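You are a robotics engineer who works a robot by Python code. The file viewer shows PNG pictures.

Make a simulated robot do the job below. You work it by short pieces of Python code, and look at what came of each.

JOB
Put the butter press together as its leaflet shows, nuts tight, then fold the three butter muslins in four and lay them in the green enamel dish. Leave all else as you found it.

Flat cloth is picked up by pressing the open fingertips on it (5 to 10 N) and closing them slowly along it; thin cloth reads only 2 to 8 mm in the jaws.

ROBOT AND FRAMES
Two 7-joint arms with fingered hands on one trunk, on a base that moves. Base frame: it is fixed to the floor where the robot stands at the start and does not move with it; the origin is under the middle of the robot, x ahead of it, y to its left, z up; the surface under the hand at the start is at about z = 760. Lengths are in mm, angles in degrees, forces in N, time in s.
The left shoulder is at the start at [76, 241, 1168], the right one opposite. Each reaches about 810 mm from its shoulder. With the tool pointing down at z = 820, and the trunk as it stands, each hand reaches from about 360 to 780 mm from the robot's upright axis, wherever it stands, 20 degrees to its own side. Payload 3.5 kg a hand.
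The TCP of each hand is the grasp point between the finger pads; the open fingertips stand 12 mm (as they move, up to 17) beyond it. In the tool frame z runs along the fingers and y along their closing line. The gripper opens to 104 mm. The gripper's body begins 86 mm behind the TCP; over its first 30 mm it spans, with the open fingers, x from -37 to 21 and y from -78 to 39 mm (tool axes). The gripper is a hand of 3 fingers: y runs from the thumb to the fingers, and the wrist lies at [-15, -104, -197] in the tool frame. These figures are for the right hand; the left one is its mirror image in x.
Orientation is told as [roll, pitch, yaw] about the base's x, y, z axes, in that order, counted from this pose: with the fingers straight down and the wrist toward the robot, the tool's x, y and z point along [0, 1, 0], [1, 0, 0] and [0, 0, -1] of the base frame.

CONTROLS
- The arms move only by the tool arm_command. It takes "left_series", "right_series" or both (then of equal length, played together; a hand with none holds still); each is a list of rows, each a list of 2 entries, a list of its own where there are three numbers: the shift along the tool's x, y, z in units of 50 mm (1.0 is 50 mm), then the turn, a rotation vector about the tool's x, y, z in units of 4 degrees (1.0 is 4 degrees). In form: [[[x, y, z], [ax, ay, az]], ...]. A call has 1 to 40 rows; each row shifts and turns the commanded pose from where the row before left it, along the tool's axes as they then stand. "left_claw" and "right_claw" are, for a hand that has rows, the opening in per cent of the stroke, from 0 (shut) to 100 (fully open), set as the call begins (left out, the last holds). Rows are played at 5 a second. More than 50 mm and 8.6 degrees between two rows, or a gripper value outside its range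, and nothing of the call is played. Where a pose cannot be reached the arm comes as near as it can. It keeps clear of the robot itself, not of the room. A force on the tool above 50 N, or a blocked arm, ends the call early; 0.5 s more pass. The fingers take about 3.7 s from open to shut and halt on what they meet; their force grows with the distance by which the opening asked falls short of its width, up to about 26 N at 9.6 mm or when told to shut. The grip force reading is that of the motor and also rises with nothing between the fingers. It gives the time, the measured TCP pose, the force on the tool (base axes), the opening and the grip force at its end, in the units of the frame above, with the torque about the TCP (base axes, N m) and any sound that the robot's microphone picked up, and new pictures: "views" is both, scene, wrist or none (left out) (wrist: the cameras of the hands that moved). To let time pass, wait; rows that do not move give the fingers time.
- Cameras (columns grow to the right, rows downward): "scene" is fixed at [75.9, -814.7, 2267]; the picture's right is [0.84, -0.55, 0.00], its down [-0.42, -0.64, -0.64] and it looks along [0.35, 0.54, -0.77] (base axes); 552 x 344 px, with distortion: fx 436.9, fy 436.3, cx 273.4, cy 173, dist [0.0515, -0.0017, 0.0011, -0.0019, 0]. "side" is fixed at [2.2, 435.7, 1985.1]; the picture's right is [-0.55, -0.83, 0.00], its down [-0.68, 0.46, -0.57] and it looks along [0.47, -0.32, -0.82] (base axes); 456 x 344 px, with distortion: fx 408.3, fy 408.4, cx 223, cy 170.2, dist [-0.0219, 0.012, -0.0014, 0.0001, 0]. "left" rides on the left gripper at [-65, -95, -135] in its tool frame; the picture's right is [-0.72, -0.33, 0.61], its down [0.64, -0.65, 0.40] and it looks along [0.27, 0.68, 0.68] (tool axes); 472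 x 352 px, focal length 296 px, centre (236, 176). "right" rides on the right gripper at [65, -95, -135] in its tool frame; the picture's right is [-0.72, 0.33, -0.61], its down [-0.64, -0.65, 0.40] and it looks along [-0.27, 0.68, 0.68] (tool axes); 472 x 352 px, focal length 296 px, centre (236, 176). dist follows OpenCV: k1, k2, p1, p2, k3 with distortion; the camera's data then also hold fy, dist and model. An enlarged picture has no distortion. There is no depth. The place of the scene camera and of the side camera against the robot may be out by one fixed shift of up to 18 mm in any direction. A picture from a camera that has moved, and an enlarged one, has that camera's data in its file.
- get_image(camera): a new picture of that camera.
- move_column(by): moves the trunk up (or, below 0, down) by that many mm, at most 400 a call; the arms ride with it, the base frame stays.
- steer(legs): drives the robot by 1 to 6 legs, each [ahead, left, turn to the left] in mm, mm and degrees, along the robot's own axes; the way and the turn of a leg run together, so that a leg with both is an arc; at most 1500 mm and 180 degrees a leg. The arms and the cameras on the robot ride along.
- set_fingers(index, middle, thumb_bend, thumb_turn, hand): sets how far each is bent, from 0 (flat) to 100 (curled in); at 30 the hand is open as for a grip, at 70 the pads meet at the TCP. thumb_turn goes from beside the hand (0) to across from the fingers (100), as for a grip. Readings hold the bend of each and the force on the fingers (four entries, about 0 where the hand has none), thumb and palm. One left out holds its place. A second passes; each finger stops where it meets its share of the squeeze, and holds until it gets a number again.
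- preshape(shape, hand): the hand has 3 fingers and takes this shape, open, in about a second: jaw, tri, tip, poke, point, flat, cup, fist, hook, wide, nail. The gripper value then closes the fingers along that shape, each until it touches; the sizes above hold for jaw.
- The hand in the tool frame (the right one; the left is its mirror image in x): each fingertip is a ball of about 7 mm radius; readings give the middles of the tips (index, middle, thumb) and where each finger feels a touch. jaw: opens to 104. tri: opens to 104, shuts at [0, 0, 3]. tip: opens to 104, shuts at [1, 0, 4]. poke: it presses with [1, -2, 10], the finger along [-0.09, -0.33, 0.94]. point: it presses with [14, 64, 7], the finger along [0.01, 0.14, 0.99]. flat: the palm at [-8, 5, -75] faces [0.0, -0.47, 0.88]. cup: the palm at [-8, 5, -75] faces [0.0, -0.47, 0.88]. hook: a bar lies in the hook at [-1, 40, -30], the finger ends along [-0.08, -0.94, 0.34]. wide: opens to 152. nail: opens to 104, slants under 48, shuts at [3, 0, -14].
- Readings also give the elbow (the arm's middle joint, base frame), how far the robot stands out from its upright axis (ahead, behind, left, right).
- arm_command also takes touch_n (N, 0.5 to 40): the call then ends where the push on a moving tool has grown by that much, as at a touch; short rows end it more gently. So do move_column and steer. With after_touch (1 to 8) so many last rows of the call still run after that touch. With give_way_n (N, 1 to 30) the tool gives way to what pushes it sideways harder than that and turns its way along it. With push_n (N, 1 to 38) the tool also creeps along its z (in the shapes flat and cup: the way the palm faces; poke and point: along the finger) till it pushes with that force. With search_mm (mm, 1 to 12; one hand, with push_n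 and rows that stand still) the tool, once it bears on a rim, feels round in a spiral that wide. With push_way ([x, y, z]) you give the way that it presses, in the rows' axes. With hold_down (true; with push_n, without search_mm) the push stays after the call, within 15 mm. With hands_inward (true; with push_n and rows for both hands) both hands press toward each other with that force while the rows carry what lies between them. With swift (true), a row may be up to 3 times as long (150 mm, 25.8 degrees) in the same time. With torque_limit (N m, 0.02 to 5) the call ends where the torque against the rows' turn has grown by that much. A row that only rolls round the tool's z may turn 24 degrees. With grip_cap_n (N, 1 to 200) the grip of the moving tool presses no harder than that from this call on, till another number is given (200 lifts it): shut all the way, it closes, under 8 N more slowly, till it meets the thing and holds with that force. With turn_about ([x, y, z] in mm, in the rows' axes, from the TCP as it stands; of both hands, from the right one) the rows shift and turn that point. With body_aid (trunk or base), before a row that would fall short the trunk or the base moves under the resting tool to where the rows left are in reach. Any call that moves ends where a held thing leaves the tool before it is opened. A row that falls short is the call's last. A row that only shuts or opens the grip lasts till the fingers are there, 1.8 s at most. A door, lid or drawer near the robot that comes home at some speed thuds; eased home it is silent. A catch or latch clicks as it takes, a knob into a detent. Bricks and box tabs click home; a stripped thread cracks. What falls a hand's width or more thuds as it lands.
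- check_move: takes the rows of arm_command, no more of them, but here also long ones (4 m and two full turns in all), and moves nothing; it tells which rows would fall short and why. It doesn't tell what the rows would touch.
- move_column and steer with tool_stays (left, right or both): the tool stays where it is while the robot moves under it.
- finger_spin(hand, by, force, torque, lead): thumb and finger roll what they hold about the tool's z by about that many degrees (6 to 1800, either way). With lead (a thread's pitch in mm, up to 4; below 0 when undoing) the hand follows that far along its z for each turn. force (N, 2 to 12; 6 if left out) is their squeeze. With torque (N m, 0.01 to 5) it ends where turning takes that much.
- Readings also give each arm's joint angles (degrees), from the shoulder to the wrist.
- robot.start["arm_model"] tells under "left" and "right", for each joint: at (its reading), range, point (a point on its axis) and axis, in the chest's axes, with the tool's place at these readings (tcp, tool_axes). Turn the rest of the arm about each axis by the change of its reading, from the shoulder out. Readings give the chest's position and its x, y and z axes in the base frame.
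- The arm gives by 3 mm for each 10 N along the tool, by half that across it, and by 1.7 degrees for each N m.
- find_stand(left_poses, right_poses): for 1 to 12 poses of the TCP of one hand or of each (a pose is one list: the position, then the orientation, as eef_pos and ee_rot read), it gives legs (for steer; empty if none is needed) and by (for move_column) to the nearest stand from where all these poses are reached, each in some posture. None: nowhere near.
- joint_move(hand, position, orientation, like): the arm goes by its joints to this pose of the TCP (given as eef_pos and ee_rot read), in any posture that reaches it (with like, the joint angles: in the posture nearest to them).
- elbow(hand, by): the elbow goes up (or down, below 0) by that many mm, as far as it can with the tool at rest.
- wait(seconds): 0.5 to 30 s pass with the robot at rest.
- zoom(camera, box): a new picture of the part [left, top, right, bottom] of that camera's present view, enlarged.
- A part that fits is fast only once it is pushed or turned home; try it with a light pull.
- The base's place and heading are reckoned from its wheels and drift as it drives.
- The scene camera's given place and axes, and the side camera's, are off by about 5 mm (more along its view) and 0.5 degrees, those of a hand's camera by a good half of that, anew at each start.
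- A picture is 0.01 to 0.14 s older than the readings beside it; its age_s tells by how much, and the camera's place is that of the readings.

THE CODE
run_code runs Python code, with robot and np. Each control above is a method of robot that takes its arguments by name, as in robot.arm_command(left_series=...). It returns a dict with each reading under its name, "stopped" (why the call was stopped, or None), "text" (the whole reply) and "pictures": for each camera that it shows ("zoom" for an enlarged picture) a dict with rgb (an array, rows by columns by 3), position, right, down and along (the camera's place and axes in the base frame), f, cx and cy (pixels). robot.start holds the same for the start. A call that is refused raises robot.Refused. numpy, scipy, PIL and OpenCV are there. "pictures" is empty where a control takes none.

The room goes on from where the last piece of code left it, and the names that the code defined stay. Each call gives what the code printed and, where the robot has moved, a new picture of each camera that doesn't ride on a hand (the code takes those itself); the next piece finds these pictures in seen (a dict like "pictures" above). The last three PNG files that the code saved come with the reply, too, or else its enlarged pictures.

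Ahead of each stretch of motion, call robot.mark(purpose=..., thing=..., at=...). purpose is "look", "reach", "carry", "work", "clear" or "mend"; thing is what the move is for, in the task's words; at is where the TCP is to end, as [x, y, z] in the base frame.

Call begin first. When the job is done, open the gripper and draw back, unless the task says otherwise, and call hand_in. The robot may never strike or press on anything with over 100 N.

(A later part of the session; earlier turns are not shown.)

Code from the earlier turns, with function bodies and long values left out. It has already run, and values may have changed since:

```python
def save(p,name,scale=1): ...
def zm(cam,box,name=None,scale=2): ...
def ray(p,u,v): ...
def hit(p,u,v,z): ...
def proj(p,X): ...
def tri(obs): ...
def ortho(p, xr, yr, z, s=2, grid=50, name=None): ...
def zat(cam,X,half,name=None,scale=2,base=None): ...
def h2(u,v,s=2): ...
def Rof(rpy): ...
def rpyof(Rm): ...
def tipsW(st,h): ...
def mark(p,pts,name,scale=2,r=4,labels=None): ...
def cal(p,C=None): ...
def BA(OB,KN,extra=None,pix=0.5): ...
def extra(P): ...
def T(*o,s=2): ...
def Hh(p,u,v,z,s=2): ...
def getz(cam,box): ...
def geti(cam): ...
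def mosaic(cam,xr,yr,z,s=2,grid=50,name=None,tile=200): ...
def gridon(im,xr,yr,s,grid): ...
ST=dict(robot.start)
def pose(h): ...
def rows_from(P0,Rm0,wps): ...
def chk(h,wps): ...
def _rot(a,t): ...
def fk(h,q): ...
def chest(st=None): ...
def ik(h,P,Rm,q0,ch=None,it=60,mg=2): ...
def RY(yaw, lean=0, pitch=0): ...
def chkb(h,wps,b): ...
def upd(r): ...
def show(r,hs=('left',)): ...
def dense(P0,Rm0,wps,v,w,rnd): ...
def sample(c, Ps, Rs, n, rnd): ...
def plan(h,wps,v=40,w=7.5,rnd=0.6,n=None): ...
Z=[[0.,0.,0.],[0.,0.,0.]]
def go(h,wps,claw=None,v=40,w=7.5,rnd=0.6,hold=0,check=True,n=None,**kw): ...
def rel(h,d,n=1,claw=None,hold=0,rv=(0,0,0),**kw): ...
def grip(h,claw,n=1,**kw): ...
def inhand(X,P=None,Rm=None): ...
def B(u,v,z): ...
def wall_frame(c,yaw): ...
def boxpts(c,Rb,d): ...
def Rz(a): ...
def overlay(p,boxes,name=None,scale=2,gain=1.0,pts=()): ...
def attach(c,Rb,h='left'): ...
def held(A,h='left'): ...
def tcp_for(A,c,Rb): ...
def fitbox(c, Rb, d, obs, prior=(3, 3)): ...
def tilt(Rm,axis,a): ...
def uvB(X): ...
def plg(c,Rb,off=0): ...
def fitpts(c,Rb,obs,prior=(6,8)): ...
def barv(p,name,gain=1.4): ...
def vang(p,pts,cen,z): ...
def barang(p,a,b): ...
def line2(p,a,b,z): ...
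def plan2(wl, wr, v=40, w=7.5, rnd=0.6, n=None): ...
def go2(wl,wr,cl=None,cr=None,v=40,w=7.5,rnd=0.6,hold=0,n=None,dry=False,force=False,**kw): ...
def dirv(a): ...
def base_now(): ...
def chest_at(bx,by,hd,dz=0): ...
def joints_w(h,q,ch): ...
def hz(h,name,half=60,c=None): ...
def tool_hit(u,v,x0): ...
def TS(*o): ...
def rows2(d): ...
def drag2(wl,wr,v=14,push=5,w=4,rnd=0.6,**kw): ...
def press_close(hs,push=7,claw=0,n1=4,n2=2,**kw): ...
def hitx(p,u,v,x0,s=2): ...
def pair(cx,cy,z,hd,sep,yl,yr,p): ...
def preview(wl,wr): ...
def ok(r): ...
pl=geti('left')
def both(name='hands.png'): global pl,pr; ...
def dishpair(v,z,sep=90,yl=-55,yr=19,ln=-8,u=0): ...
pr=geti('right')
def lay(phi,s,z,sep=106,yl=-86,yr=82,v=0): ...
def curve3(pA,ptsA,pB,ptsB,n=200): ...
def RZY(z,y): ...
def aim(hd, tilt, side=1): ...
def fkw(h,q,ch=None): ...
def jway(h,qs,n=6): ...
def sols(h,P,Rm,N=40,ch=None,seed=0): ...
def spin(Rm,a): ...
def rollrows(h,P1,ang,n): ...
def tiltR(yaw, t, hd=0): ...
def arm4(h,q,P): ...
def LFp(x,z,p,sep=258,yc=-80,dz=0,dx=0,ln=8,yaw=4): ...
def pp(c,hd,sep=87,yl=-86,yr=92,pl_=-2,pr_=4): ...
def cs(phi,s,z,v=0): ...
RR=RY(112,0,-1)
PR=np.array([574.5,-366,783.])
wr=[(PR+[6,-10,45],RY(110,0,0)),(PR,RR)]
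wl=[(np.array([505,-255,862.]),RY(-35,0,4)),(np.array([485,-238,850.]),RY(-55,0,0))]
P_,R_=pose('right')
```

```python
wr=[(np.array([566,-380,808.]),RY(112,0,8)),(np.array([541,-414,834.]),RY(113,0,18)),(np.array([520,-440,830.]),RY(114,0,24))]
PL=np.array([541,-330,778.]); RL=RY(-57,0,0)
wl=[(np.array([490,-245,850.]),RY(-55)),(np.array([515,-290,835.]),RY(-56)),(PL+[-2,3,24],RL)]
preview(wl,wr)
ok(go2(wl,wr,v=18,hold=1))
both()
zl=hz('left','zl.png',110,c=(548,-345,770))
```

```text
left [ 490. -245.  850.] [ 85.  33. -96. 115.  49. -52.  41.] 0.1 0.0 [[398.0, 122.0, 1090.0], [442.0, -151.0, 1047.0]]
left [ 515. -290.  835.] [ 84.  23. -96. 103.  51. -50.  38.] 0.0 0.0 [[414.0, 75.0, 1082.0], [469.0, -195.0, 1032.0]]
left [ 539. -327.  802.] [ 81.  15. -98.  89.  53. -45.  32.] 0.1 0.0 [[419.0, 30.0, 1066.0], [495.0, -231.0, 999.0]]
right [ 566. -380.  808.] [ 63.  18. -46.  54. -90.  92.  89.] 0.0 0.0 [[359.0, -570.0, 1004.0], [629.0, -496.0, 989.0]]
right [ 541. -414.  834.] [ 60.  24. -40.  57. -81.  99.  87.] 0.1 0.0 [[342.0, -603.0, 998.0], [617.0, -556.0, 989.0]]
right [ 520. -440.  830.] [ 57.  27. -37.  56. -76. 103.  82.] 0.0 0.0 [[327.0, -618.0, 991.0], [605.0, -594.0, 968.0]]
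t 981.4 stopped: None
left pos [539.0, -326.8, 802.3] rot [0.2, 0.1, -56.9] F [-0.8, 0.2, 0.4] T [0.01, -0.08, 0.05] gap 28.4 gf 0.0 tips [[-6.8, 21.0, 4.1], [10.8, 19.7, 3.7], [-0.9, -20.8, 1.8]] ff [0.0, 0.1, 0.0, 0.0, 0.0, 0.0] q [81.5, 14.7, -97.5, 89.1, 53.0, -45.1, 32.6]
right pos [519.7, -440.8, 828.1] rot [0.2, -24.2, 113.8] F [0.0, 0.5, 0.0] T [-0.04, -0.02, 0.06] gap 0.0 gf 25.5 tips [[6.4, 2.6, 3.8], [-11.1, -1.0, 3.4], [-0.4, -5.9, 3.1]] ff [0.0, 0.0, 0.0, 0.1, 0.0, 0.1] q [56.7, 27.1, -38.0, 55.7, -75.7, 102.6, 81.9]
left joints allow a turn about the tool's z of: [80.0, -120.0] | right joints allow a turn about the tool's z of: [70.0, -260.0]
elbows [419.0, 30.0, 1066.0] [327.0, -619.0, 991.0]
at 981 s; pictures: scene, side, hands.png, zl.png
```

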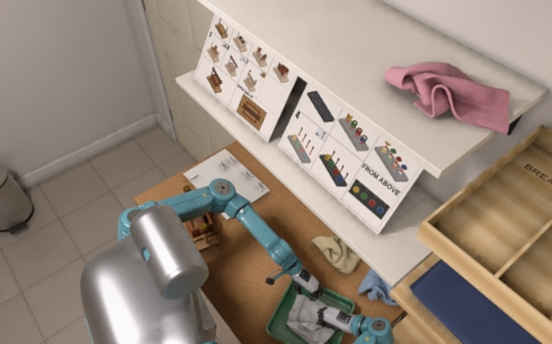

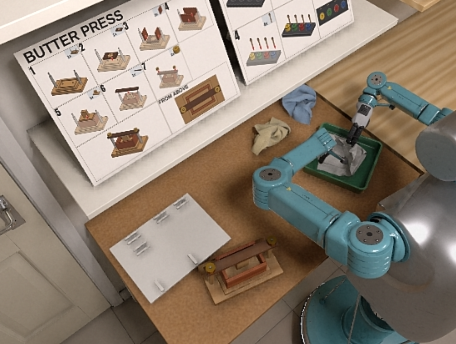

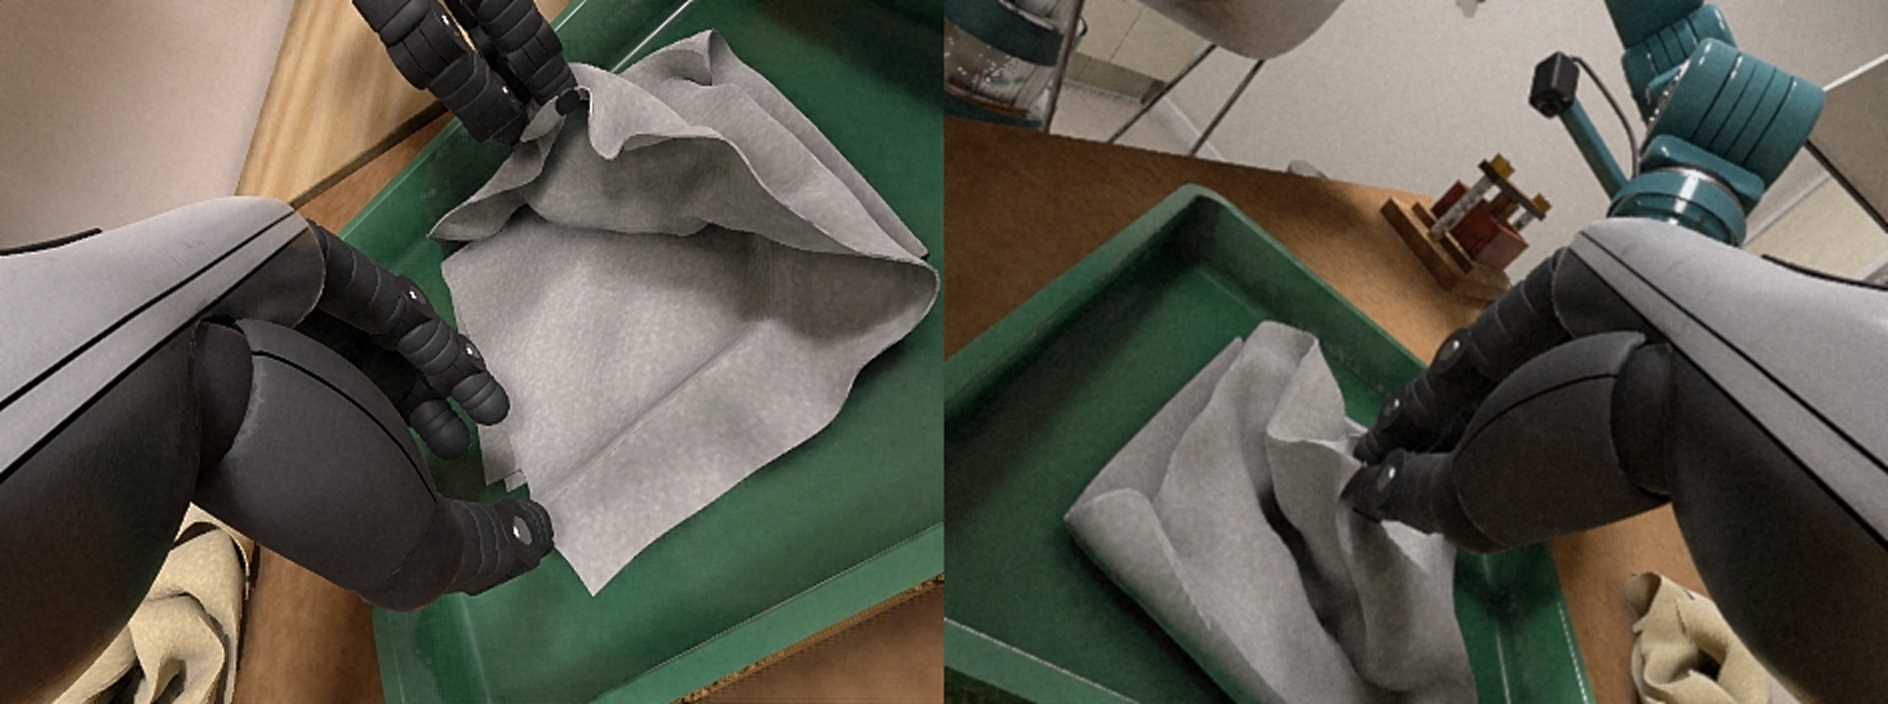

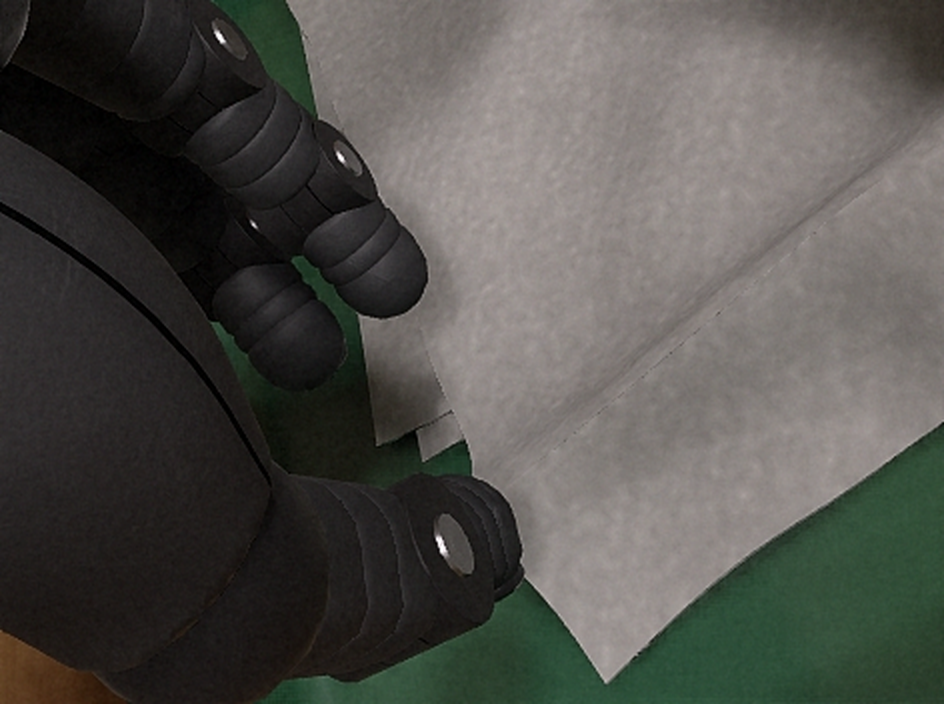

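```python
for n,uv,z in [('Tcorner',(607,683),766),('Tfar',(525,578),768),('Tfar',(470,460),770),('Tfar',(420,320),769),('Tfar',(300,25),770),('lowA',(376,446),767),('lowB',(423,461),766),('Tshort',(740,565),766),('Tshort',(940,423),766)]:
    print(n,Hh(zl,*uv,z).round(0))
for n,uv,z in [('Tnose',(442,262),770),('Tnose2',(520,225),772),('Bnose',(428,236),775),('tube',(940,275),785),('lowtube',(928,255),770),('centre',(712,30),772)]:
    print(n,Hh(pl,*uv,z).round(0))
```

```text
Tcorner [ 524. -297.  766.]
Tfar [ 537. -310.  768.]
Tfar [ 547. -327.  770.]
Tfar [ 560. -352.  769.]
Tfar [ 599. -422.  770.]
lowA [ 568. -331.  767.]
lowB [ 559. -329.  766.]
Tshort [ 505. -313.  766.]
Tshort [ 478. -331.  766.]
Tnose [ 607. -439.  770.]
Tnose2 [ 562. -443.  772.]
Bnose [ 615. -454.  775.]
tube [ 429. -369.  785.]
lowtube [ 430. -385.  770.]
centre [ 478. -505.  772.]
at 981 s; pictures: none, as the robot has not moved
```

```python
PL=np.array([528.5,-325.5,779.]); RL=RY(-55,0,0.5)
ok(go('left',[(PL+[1,0,8],RL),(PL,RL)],v=10))
r=press_close(('left',),push=5,n1=5,n2=7)
zl=hz('left','zl.png',90)
```

```text
t 983.0 stopped: None
left pos [528.6, -325.7, 778.1] rot [0.0, -0.4, -55.4] F [-0.4, -0.2, 1.1] T [0.13, -0.05, 0.05] gap 28.4 gf 0.1 tips [[-6.8, 21.0, 4.1], [10.8, 19.7, 3.7], [-0.9, -20.8, 1.8]] ff [0.1, 0.1, 0.0, 0.1, 0.0, 0.1] q [77.7, 15.0, -97.8, 89.5, 46.8, -44.5, 36.7]
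left joints allow a turn about the tool's z of: [20.0, -120.0]
t 984.5 stopped: None
left pos [529.0, -326.5, 777.4] rot [-0.1, -0.8, -55.4] F [-0.5, 0.1, 6.4] T [-0.14, -0.05, -0.01] gap 27.5 gf 0.2 tips [[-6.3, 19.9, 3.7], [10.8, 19.7, 3.7], [-0.9, -20.8, 1.8]] ff [0.0, 0.0, 0.0, 0.1, 0.0, 0.0] q [77.4, 15.0, -97.7, 89.3, 46.5, -44.0, 36.6]
left_mean force: [-0.12, 0.0, 3.44] | right_mean force: [0.01, 0.47, -0.18] | left joints allow a turn about the tool's z of: [20.0, -120.0]
t 987.6 stopped: None
left pos [528.6, -326.5, 776.9] rot [-0.1, -0.8, -55.0] F [-0.2, 0.7, 6.0] T [0.06, -0.03, 0.01] gap 0.0 gf 26.1 tips [[-6.4, 1.8, 3.5], [7.9, 0.6, 2.9], [0.5, -6.8, 3.9]] ff [0.0, 0.0, 0.0, 0.0, 0.1, 0.0] q [77.1, 15.0, -97.5, 89.4, 45.9, -44.4, 37.1]
left_mean force: [-0.48, 0.37, 4.63] | right_mean force: [0.15, 0.45, -0.34] | left joints allow a turn about the tool's z of: [20.0, -120.0]
at 988 s; pictures: scene, side, zl.png
```

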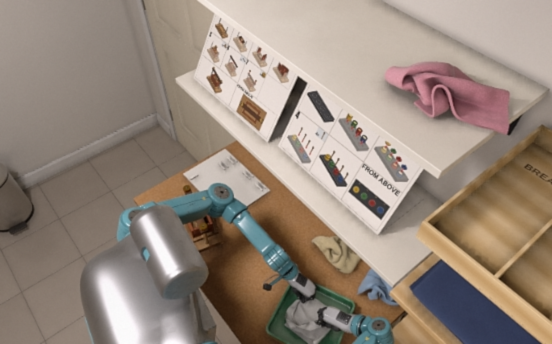

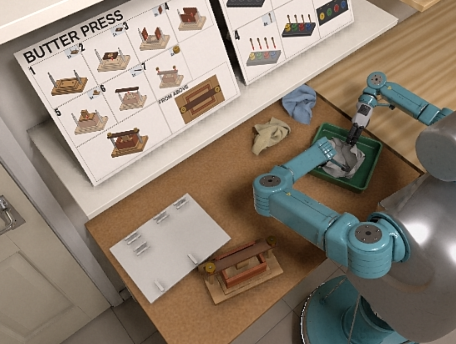

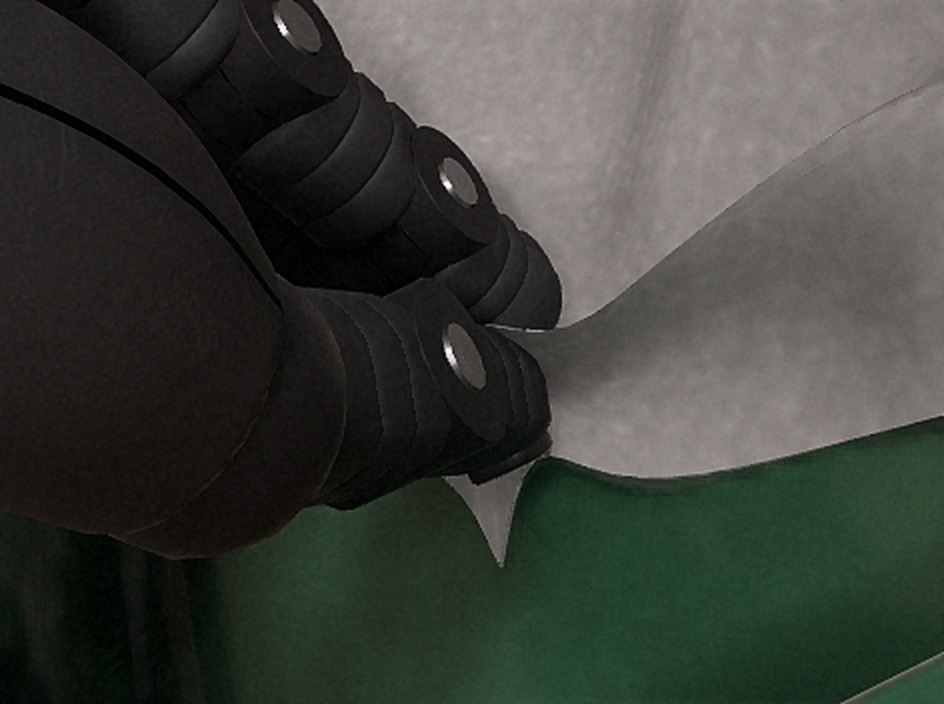

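```python
wl=[(np.array([534,-343,806.]),RY(-58,0,3)),(np.array([557,-382,812.]),RY(-66,0,8)),(np.array([558,-374,792.]),RY(-67,0,5)),(np.array([556.5,-367,781.]),RY(-67,0,2))]
ok(go('left',wl,v=12,hold=1))
both()
mosaic('scene',(400,660),(-540,-260),772,s=3,name='m2.png')
```

```text
t 990.3 stopped: None
left pos [556.5, -367.0, 779.3] rot [0.1, -1.9, -67.2] F [-0.7, -0.7, 3.8] T [0.08, -0.01, 0.07] gap 0.0 gf 26.1 tips [[-6.4, 1.8, 3.5], [7.8, 1.6, 3.8], [0.5, -6.8, 3.9]] ff [0.0, 0.1, 0.0, 0.0, 0.0, 0.1] q [80.8, 6.0, -100.3, 71.8, 70.2, -34.4, 8.2]
left joints allow a turn about the tool's z of: [0.0, -100.0]
at 990 s; pictures: scene, side, hands.png, m2.png
```

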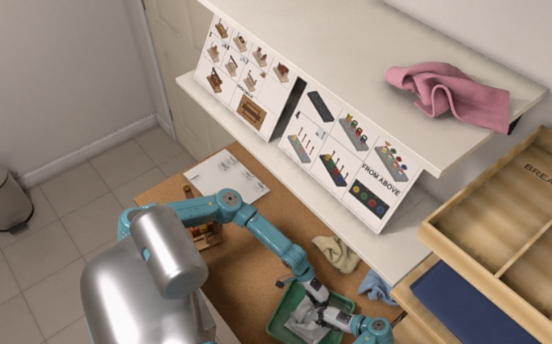

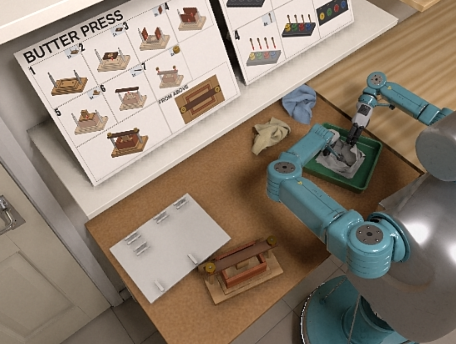

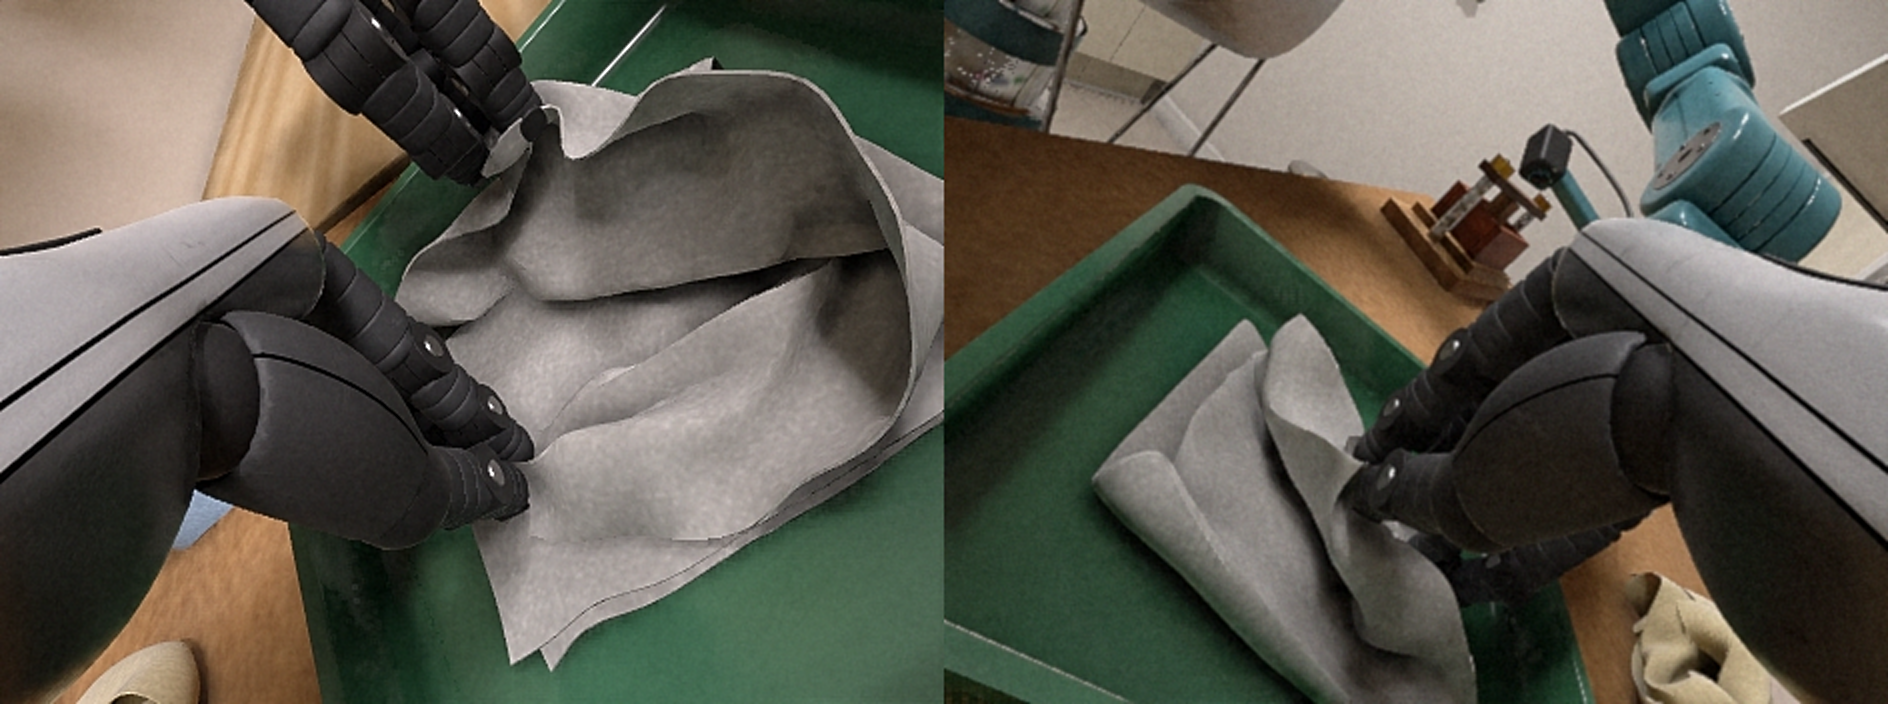

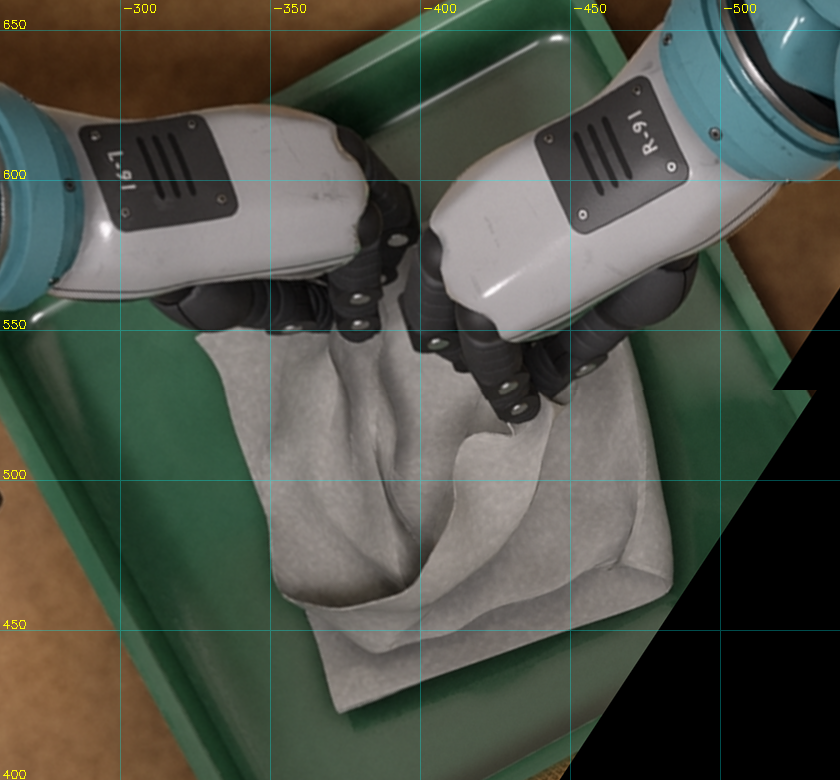

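```python
for n,uv,z in [('lowA',(511,664),767),('lowB',(552,670),766),('Tedge',(535,540),772),('Tedge',(720,540),772),('Tedge',(850,455),775),('Tedge',(905,400),790),('lowedge',(770,525),767),('lowedge',(940,425),767),('lowfar',(477,535),767),('Tnose',(440,335),772),('Bnose',(393,298),775),('centre',(712,60),772)]:
    print(n,Hh(pl,*uv,z).round(0))
print('centre',Hh(pr,1092-944,482,770).round(0),'lowtube',Hh(pr,1245-944,320,770).round(0))
zs=zat('side',np.array([500,-400,775.]),32,'zs.png'); zs['cam']='side'
```

```text
lowA [ 560. -317.  767.]
lowB [ 549. -315.  766.]
Tedge [ 548. -346.  772.]
Tedge [ 499. -338.  772.]
Tedge [ 470. -349.  775.]
Tedge [ 458. -351.  790.]
lowedge [ 490. -340.  767.]
lowedge [ 454. -354.  767.]
lowfar [ 571. -353.  767.]
Tnose [ 585. -430.  772.]
Bnose [ 610. -458.  775.]
centre [ 468. -490.  772.]
centre [ 467. -475.  770.] lowtube [ 418. -354.  770.]
at 990 s; pictures: zs.png
```

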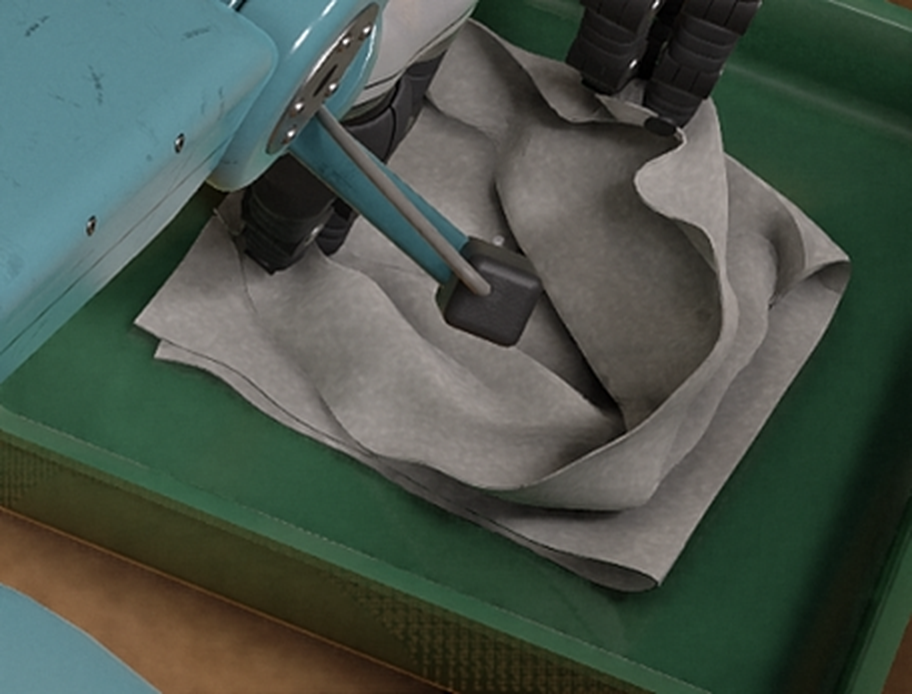

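```python
ok(go('left',[(np.array([552,-367,786.]),RY(-68,0,2)),(np.array([546,-366,781.]),RY(-68,0,2))],v=8))
r=upd(robot.arm_command(left_series=[Z],left_claw=22)); show(r,('left',))
ok(go('left',[(np.array([543,-360,812.]),RY(-66,0,4)),(np.array([505,-245,855.]),RY(-50,0,4))],v=28,hold=1))
both()
mosaic('scene',(400,660),(-540,-260),772,s=3,name='m2.png')
```

```text
t 991.7 stopped: None
left pos [545.5, -365.6, 779.8] rot [0.0, -2.0, -68.1] F [0.6, -0.2, 2.1] T [0.11, 0.02, 0.02] gap 0.0 gf 25.4 tips [[-6.4, 1.8, 3.5], [7.8, 1.6, 3.8], [2.2, -7.0, 3.2]] ff [0.0, 0.0, 0.1, 0.0, 0.1, 0.1] q [80.8, 7.1, -100.4, 75.0, 68.0, -34.8, 10.3]
left joints allow a turn about the tool's z of: [0.0, -110.0]
t 992.8 stopped: None
left pos [546.2, -365.4, 779.9] rot [0.0, -1.9, -68.1] F [-0.1, -0.3, 0.2] T [0.09, -0.03, 0.01] gap 22.7 gf 0.0 tips [[-5.6, 19.4, 3.8], [10.2, 19.3, 3.8], [-0.2, -20.0, 2.3]] ff [0.0, 0.1, 0.0, 0.0, 0.1, 0.1] q [80.8, 7.1, -100.4, 74.9, 68.3, -34.8, 10.1]
left_mean force: [-0.04, -0.16, 0.31] | right_mean force: [0.14, 0.5, -0.35] | left joints allow a turn about the tool's z of: [0.0, -110.0]
t 995.1 stopped: None
left pos [505.0, -245.3, 854.8] rot [-0.2, -4.0, -49.9] F [-0.2, -0.8, -0.6] T [0.05, -0.07, 0.05] gap 22.5 gf 0.1 tips [[-5.8, 18.6, 3.6], [10.2, 19.3, 3.8], [0.0, -18.7, 2.6]] ff [0.0, 0.0, 0.0, 0.1, 0.0, 0.1] q [82.1, 34.3, -93.6, 116.1, 42.7, -52.8, 46.7]
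left joints allow a turn about the tool's z of: [190.0, -130.0]
at 995 s; pictures: scene, side, hands.png, m2.png
```

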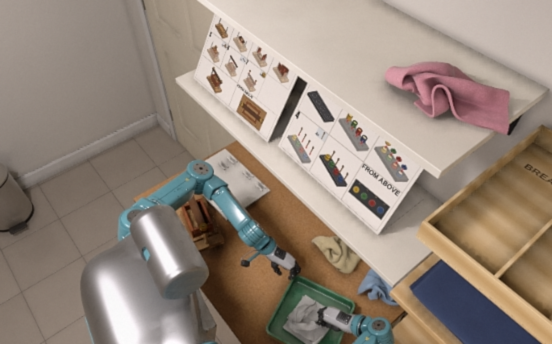

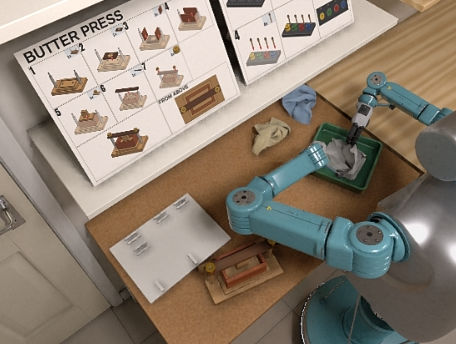

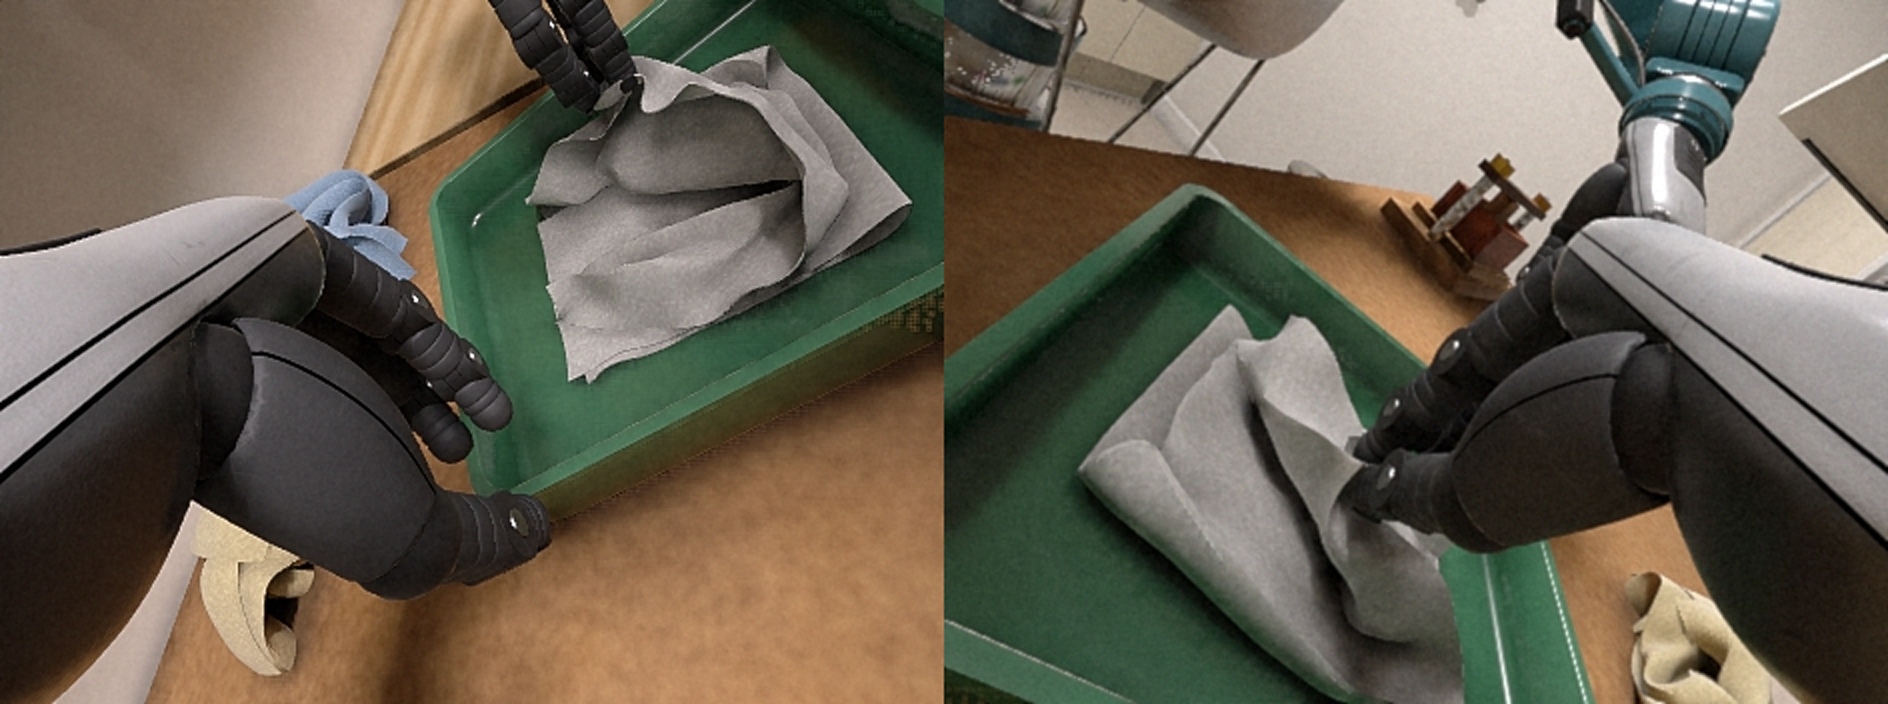

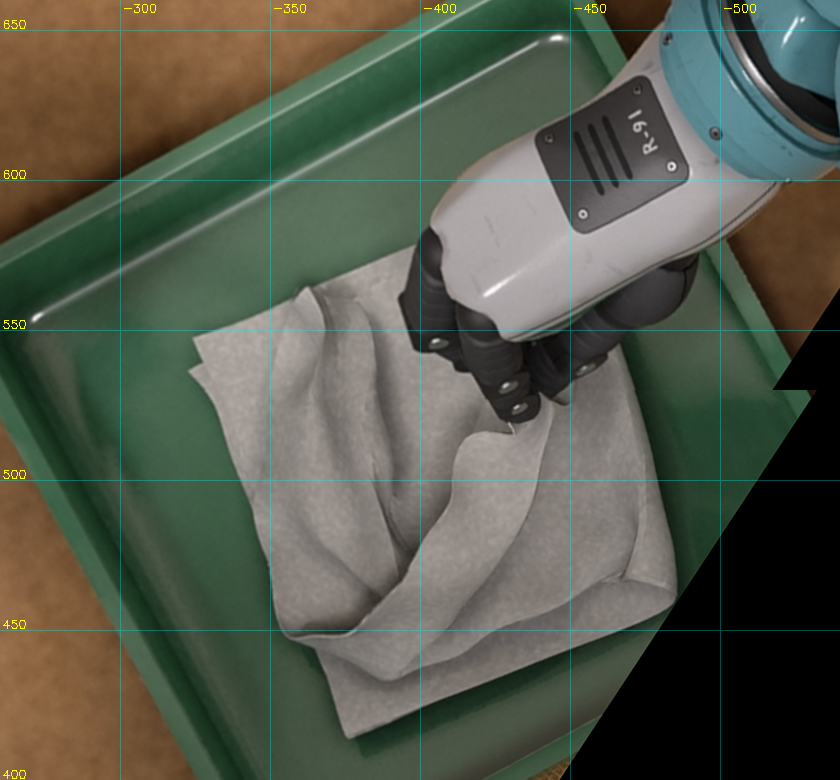

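```python
wr=[(np.array([537,-410,838.]),RY(113,0,18)),(np.array([555,-370,815.]),RY(112,0,8)),(np.array([561,-354,791.]),RY(112,0,0))]
ok(go('right',wr,v=16,touch_n=4))
robot.mark(purpose='clear',thing='grey butter muslin',at=[600,-400,890])
r=upd(robot.arm_command(right_series=[Z],right_claw=22)); show(r,('right',))
ok(go('right',[(np.array([563,-356,825.]),RY(112,0,0)),(np.array([605,-405,895.]),RY(100,0,4))],v=28,hold=1))
both()
mosaic('scene',(400,660),(-540,-260),775,s=3,name='m2.png')
```

```text
t 1000.2 stopped: None
right pos [560.4, -354.0, 790.8] rot [0.0, 0.0, 112.2] F [0.8, -0.7, 0.5] T [0.1, 0.09, 0.04] gap 0.0 gf 26.2 tips [[6.8, 4.3, 4.3], [-10.4, 0.4, 2.5], [1.0, -5.6, 2.7]] ff [0.0, 0.0, 0.0, 0.0, 0.0, 0.0] q [62.7, 16.2, -51.8, 60.3, -96.1, 87.5, 96.5]
right joints allow a turn about the tool's z of: [80.0, -40.0]
t 1001.2 stopped: None
right pos [560.3, -353.9, 790.8] rot [0.0, 0.1, 112.1] F [0.9, -0.9, 0.1] T [0.12, 0.1, 0.03] gap 23.4 gf 0.2 tips [[6.3, 18.9, 3.7], [-11.1, 19.2, 4.1], [0.0, -19.8, 4.0]] ff [0.0, 0.0, 0.0, 0.0, 0.1, 0.0] q [62.7, 16.2, -51.8, 60.3, -96.1, 87.5, 96.5]
left_mean force: [-0.08, -0.73, -0.51] | right_mean force: [0.61, -0.56, 0.32] | right joints allow a turn about the tool's z of: [80.0, -40.0]
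t 1003.2 stopped: None
right pos [605.0, -404.7, 895.3] rot [0.1, -3.9, 100.3] F [0.1, 0.4, -0.5] T [0.0, 0.02, 0.03] gap 23.2 gf 0.1 tips [[6.3, 18.9, 3.7], [-10.9, 18.5, 4.0], [0.0, -19.8, 4.0]] ff [0.0, 0.0, 0.0, 0.0, 0.0, 0.0] q [71.7, 21.7, -45.1, 58.9, -89.8, 92.9, 105.2]
right joints allow a turn about the tool's z of: [80.0, -30.0]
at 1003 s; pictures: scene, side, hands.png, m2.png
```

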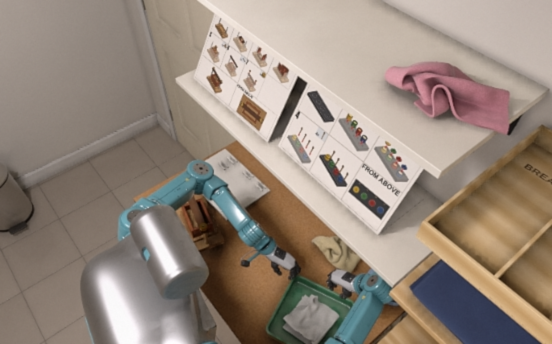

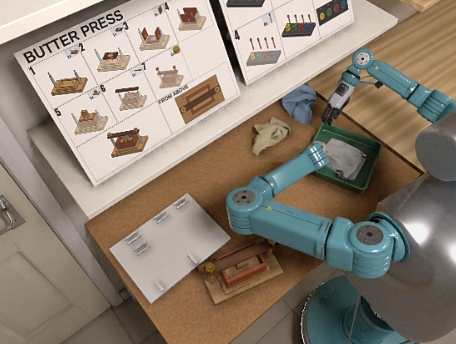

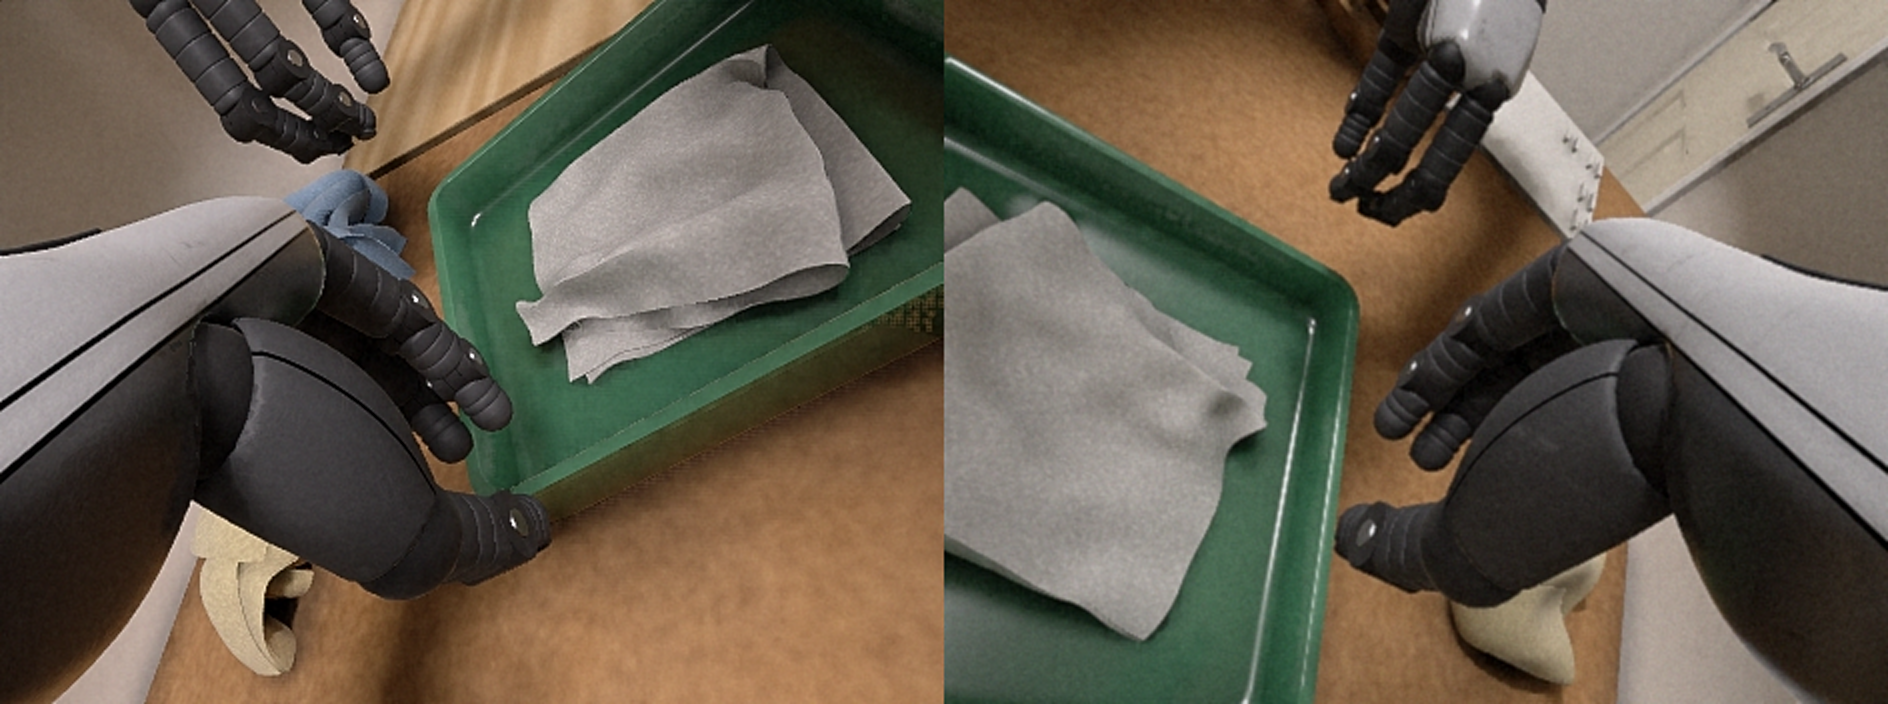

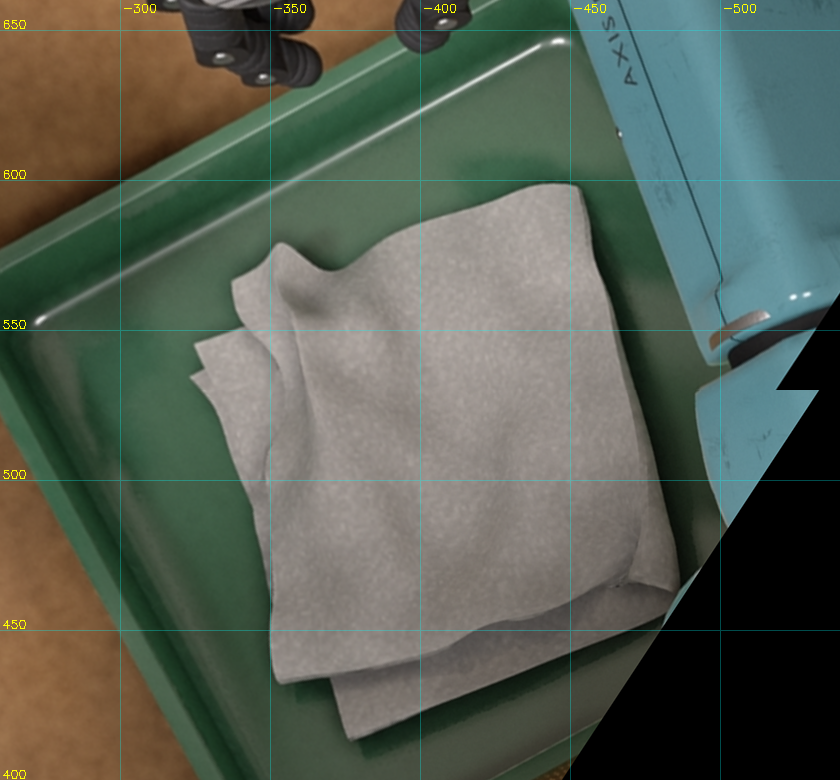

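```python
zl=hz('left','zl.png',45,c=(705,-185,785))
z1=zat('side',np.array([712,-185,785.]),14,'z1.png'); z1['cam']='side'
z3=zat('scene',np.array([710,-185,785.]),17,'z3.png'); z3['cam']='scene'
```

```text
at 1003 s; pictures: zl.png, z1.png, z3.png
```

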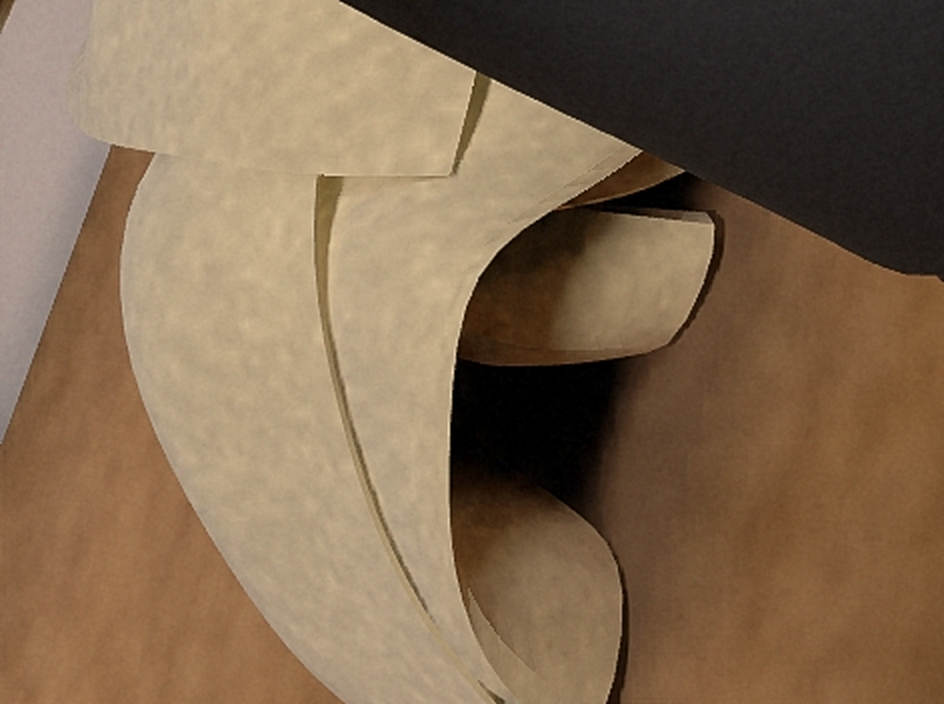

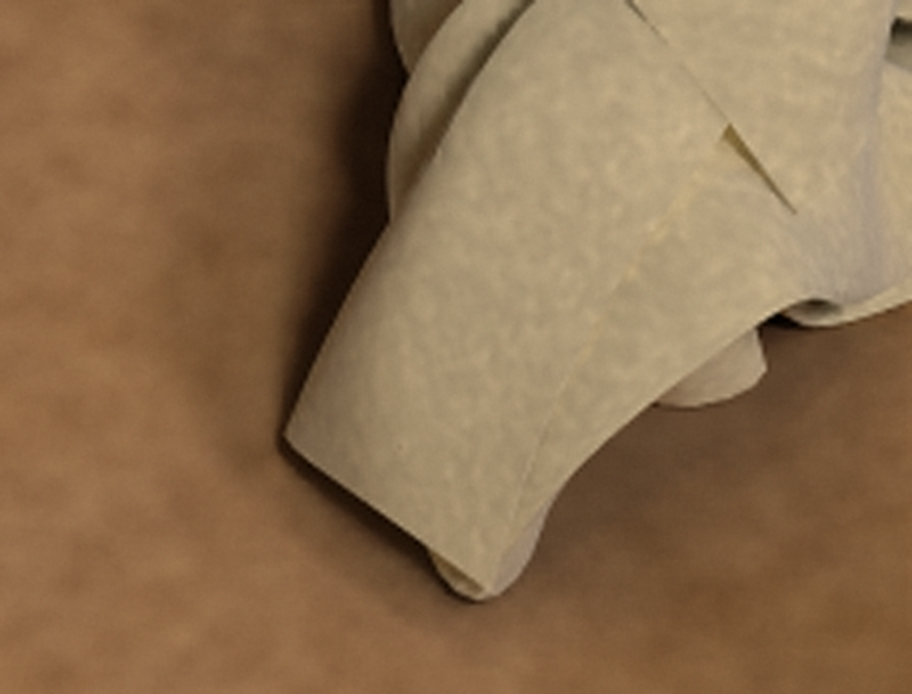

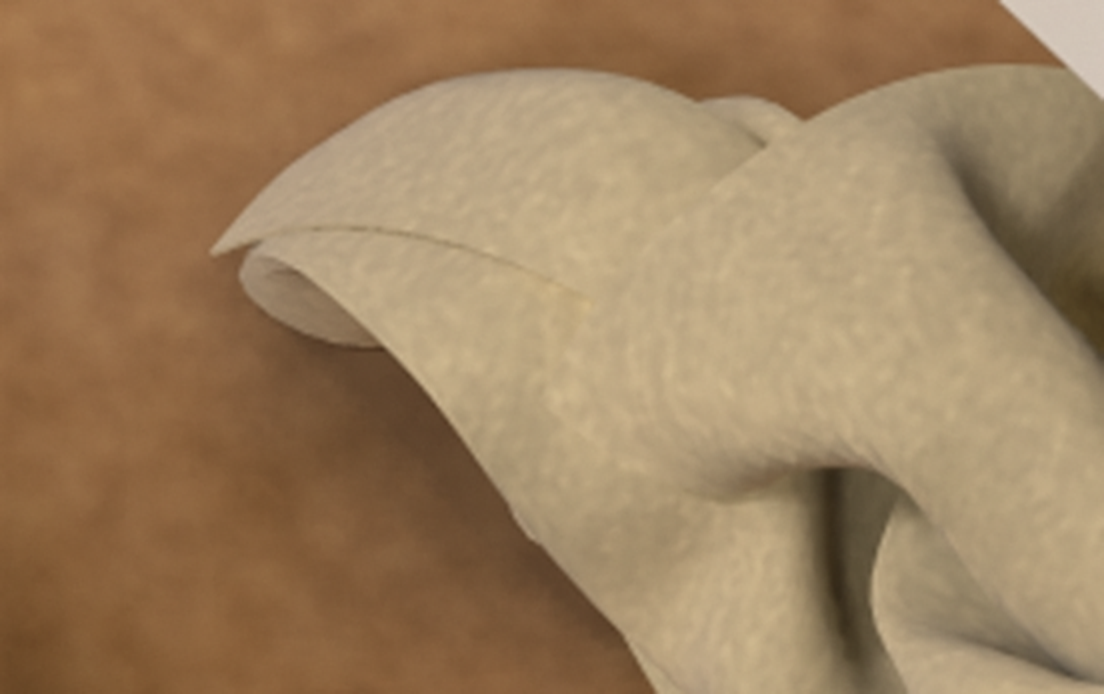

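```python
print('C1',TS((zl,454,174),(z1,795,212)))
print('E1'); curve3(zl,[(400,176),(320,176),(240,167),(160,153),(90,138)],z1,[(795,212),(728,125),(680,62),(630,0),(560,-80)])
print('C2 edge'); curve3(zl,[(316,200),(322,320),(360,480),(425,610)],z1,[(725,130),(660,230),(600,320),(540,430),(510,520),(485,595)])
print('arch'); curve3(zl,[(630,158),(550,212),(480,272),(455,380),(453,540),(490,670)],z1,[(830,305),(800,298),(760,322),(660,400),(580,468),(550,505),(520,570),(485,600)])
print('C4?',TS((zl,712,222),(z1,766,370)))
zs=zat('side',np.array([730,-235,805.]),14,'zs.png'); zs['cam']='side'
zc=zat('scene',np.array([725,-230,805.]),17,'zc.png'); zc['cam']='scene'
```

```text
C1 (array([ 699.8, -202.9,  799.6]), array([2.3, 2.3]))
E1
(400, 176) -> [795. 212.] [ 696.9 -200.7  806. ] 1.1
(320, 176) -> [779. 191.] [ 696.9 -198.   813.5] 0.0
(240, 167) -> [731. 128.] [ 705.3 -196.7  817.5] 0.0
(160, 153) -> [677.  58.] [ 715.2 -195.8  821.2] 0.0
(90, 138) -> [620. -12.] [ 726.  -195.2  823.7] 0.0
C2 edge
(316, 200) -> [698. 172.] [ 708.6 -195.4  806.5] 0.1
(322, 320) -> [645. 252.] [ 704.4 -184.9  803.2] 0.0
(360, 480) -> [576. 364.] [ 699.9 -171.9  795.4] 0.1
(425, 610) -> [525. 474.] [ 695.5 -162.   785.7] 0.0
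arch
(630, 158) -> [773. 314.] [ 704.9 -207.3  774.7] 0.0
(550, 212) -> [767. 318.] [ 698.2 -200.2  786.2] 0.0
(480, 272) -> [753. 327.] [ 693.  -193.2  794.9] 0.0
(455, 380) -> [691. 376.] [ 691.8 -183.1  794. ] 0.0
(453, 540) -> [592. 458.] [ 691.9 -169.   787.8] 0.0
(490, 670) -> [530. 549.] [ 689.4 -158.6  780.2] 0.0
C4? (array([ 702.5, -204.6,  765.1]), array([1.9, 1.9]))
at 1003 s; pictures: zs.png, zc.png
```

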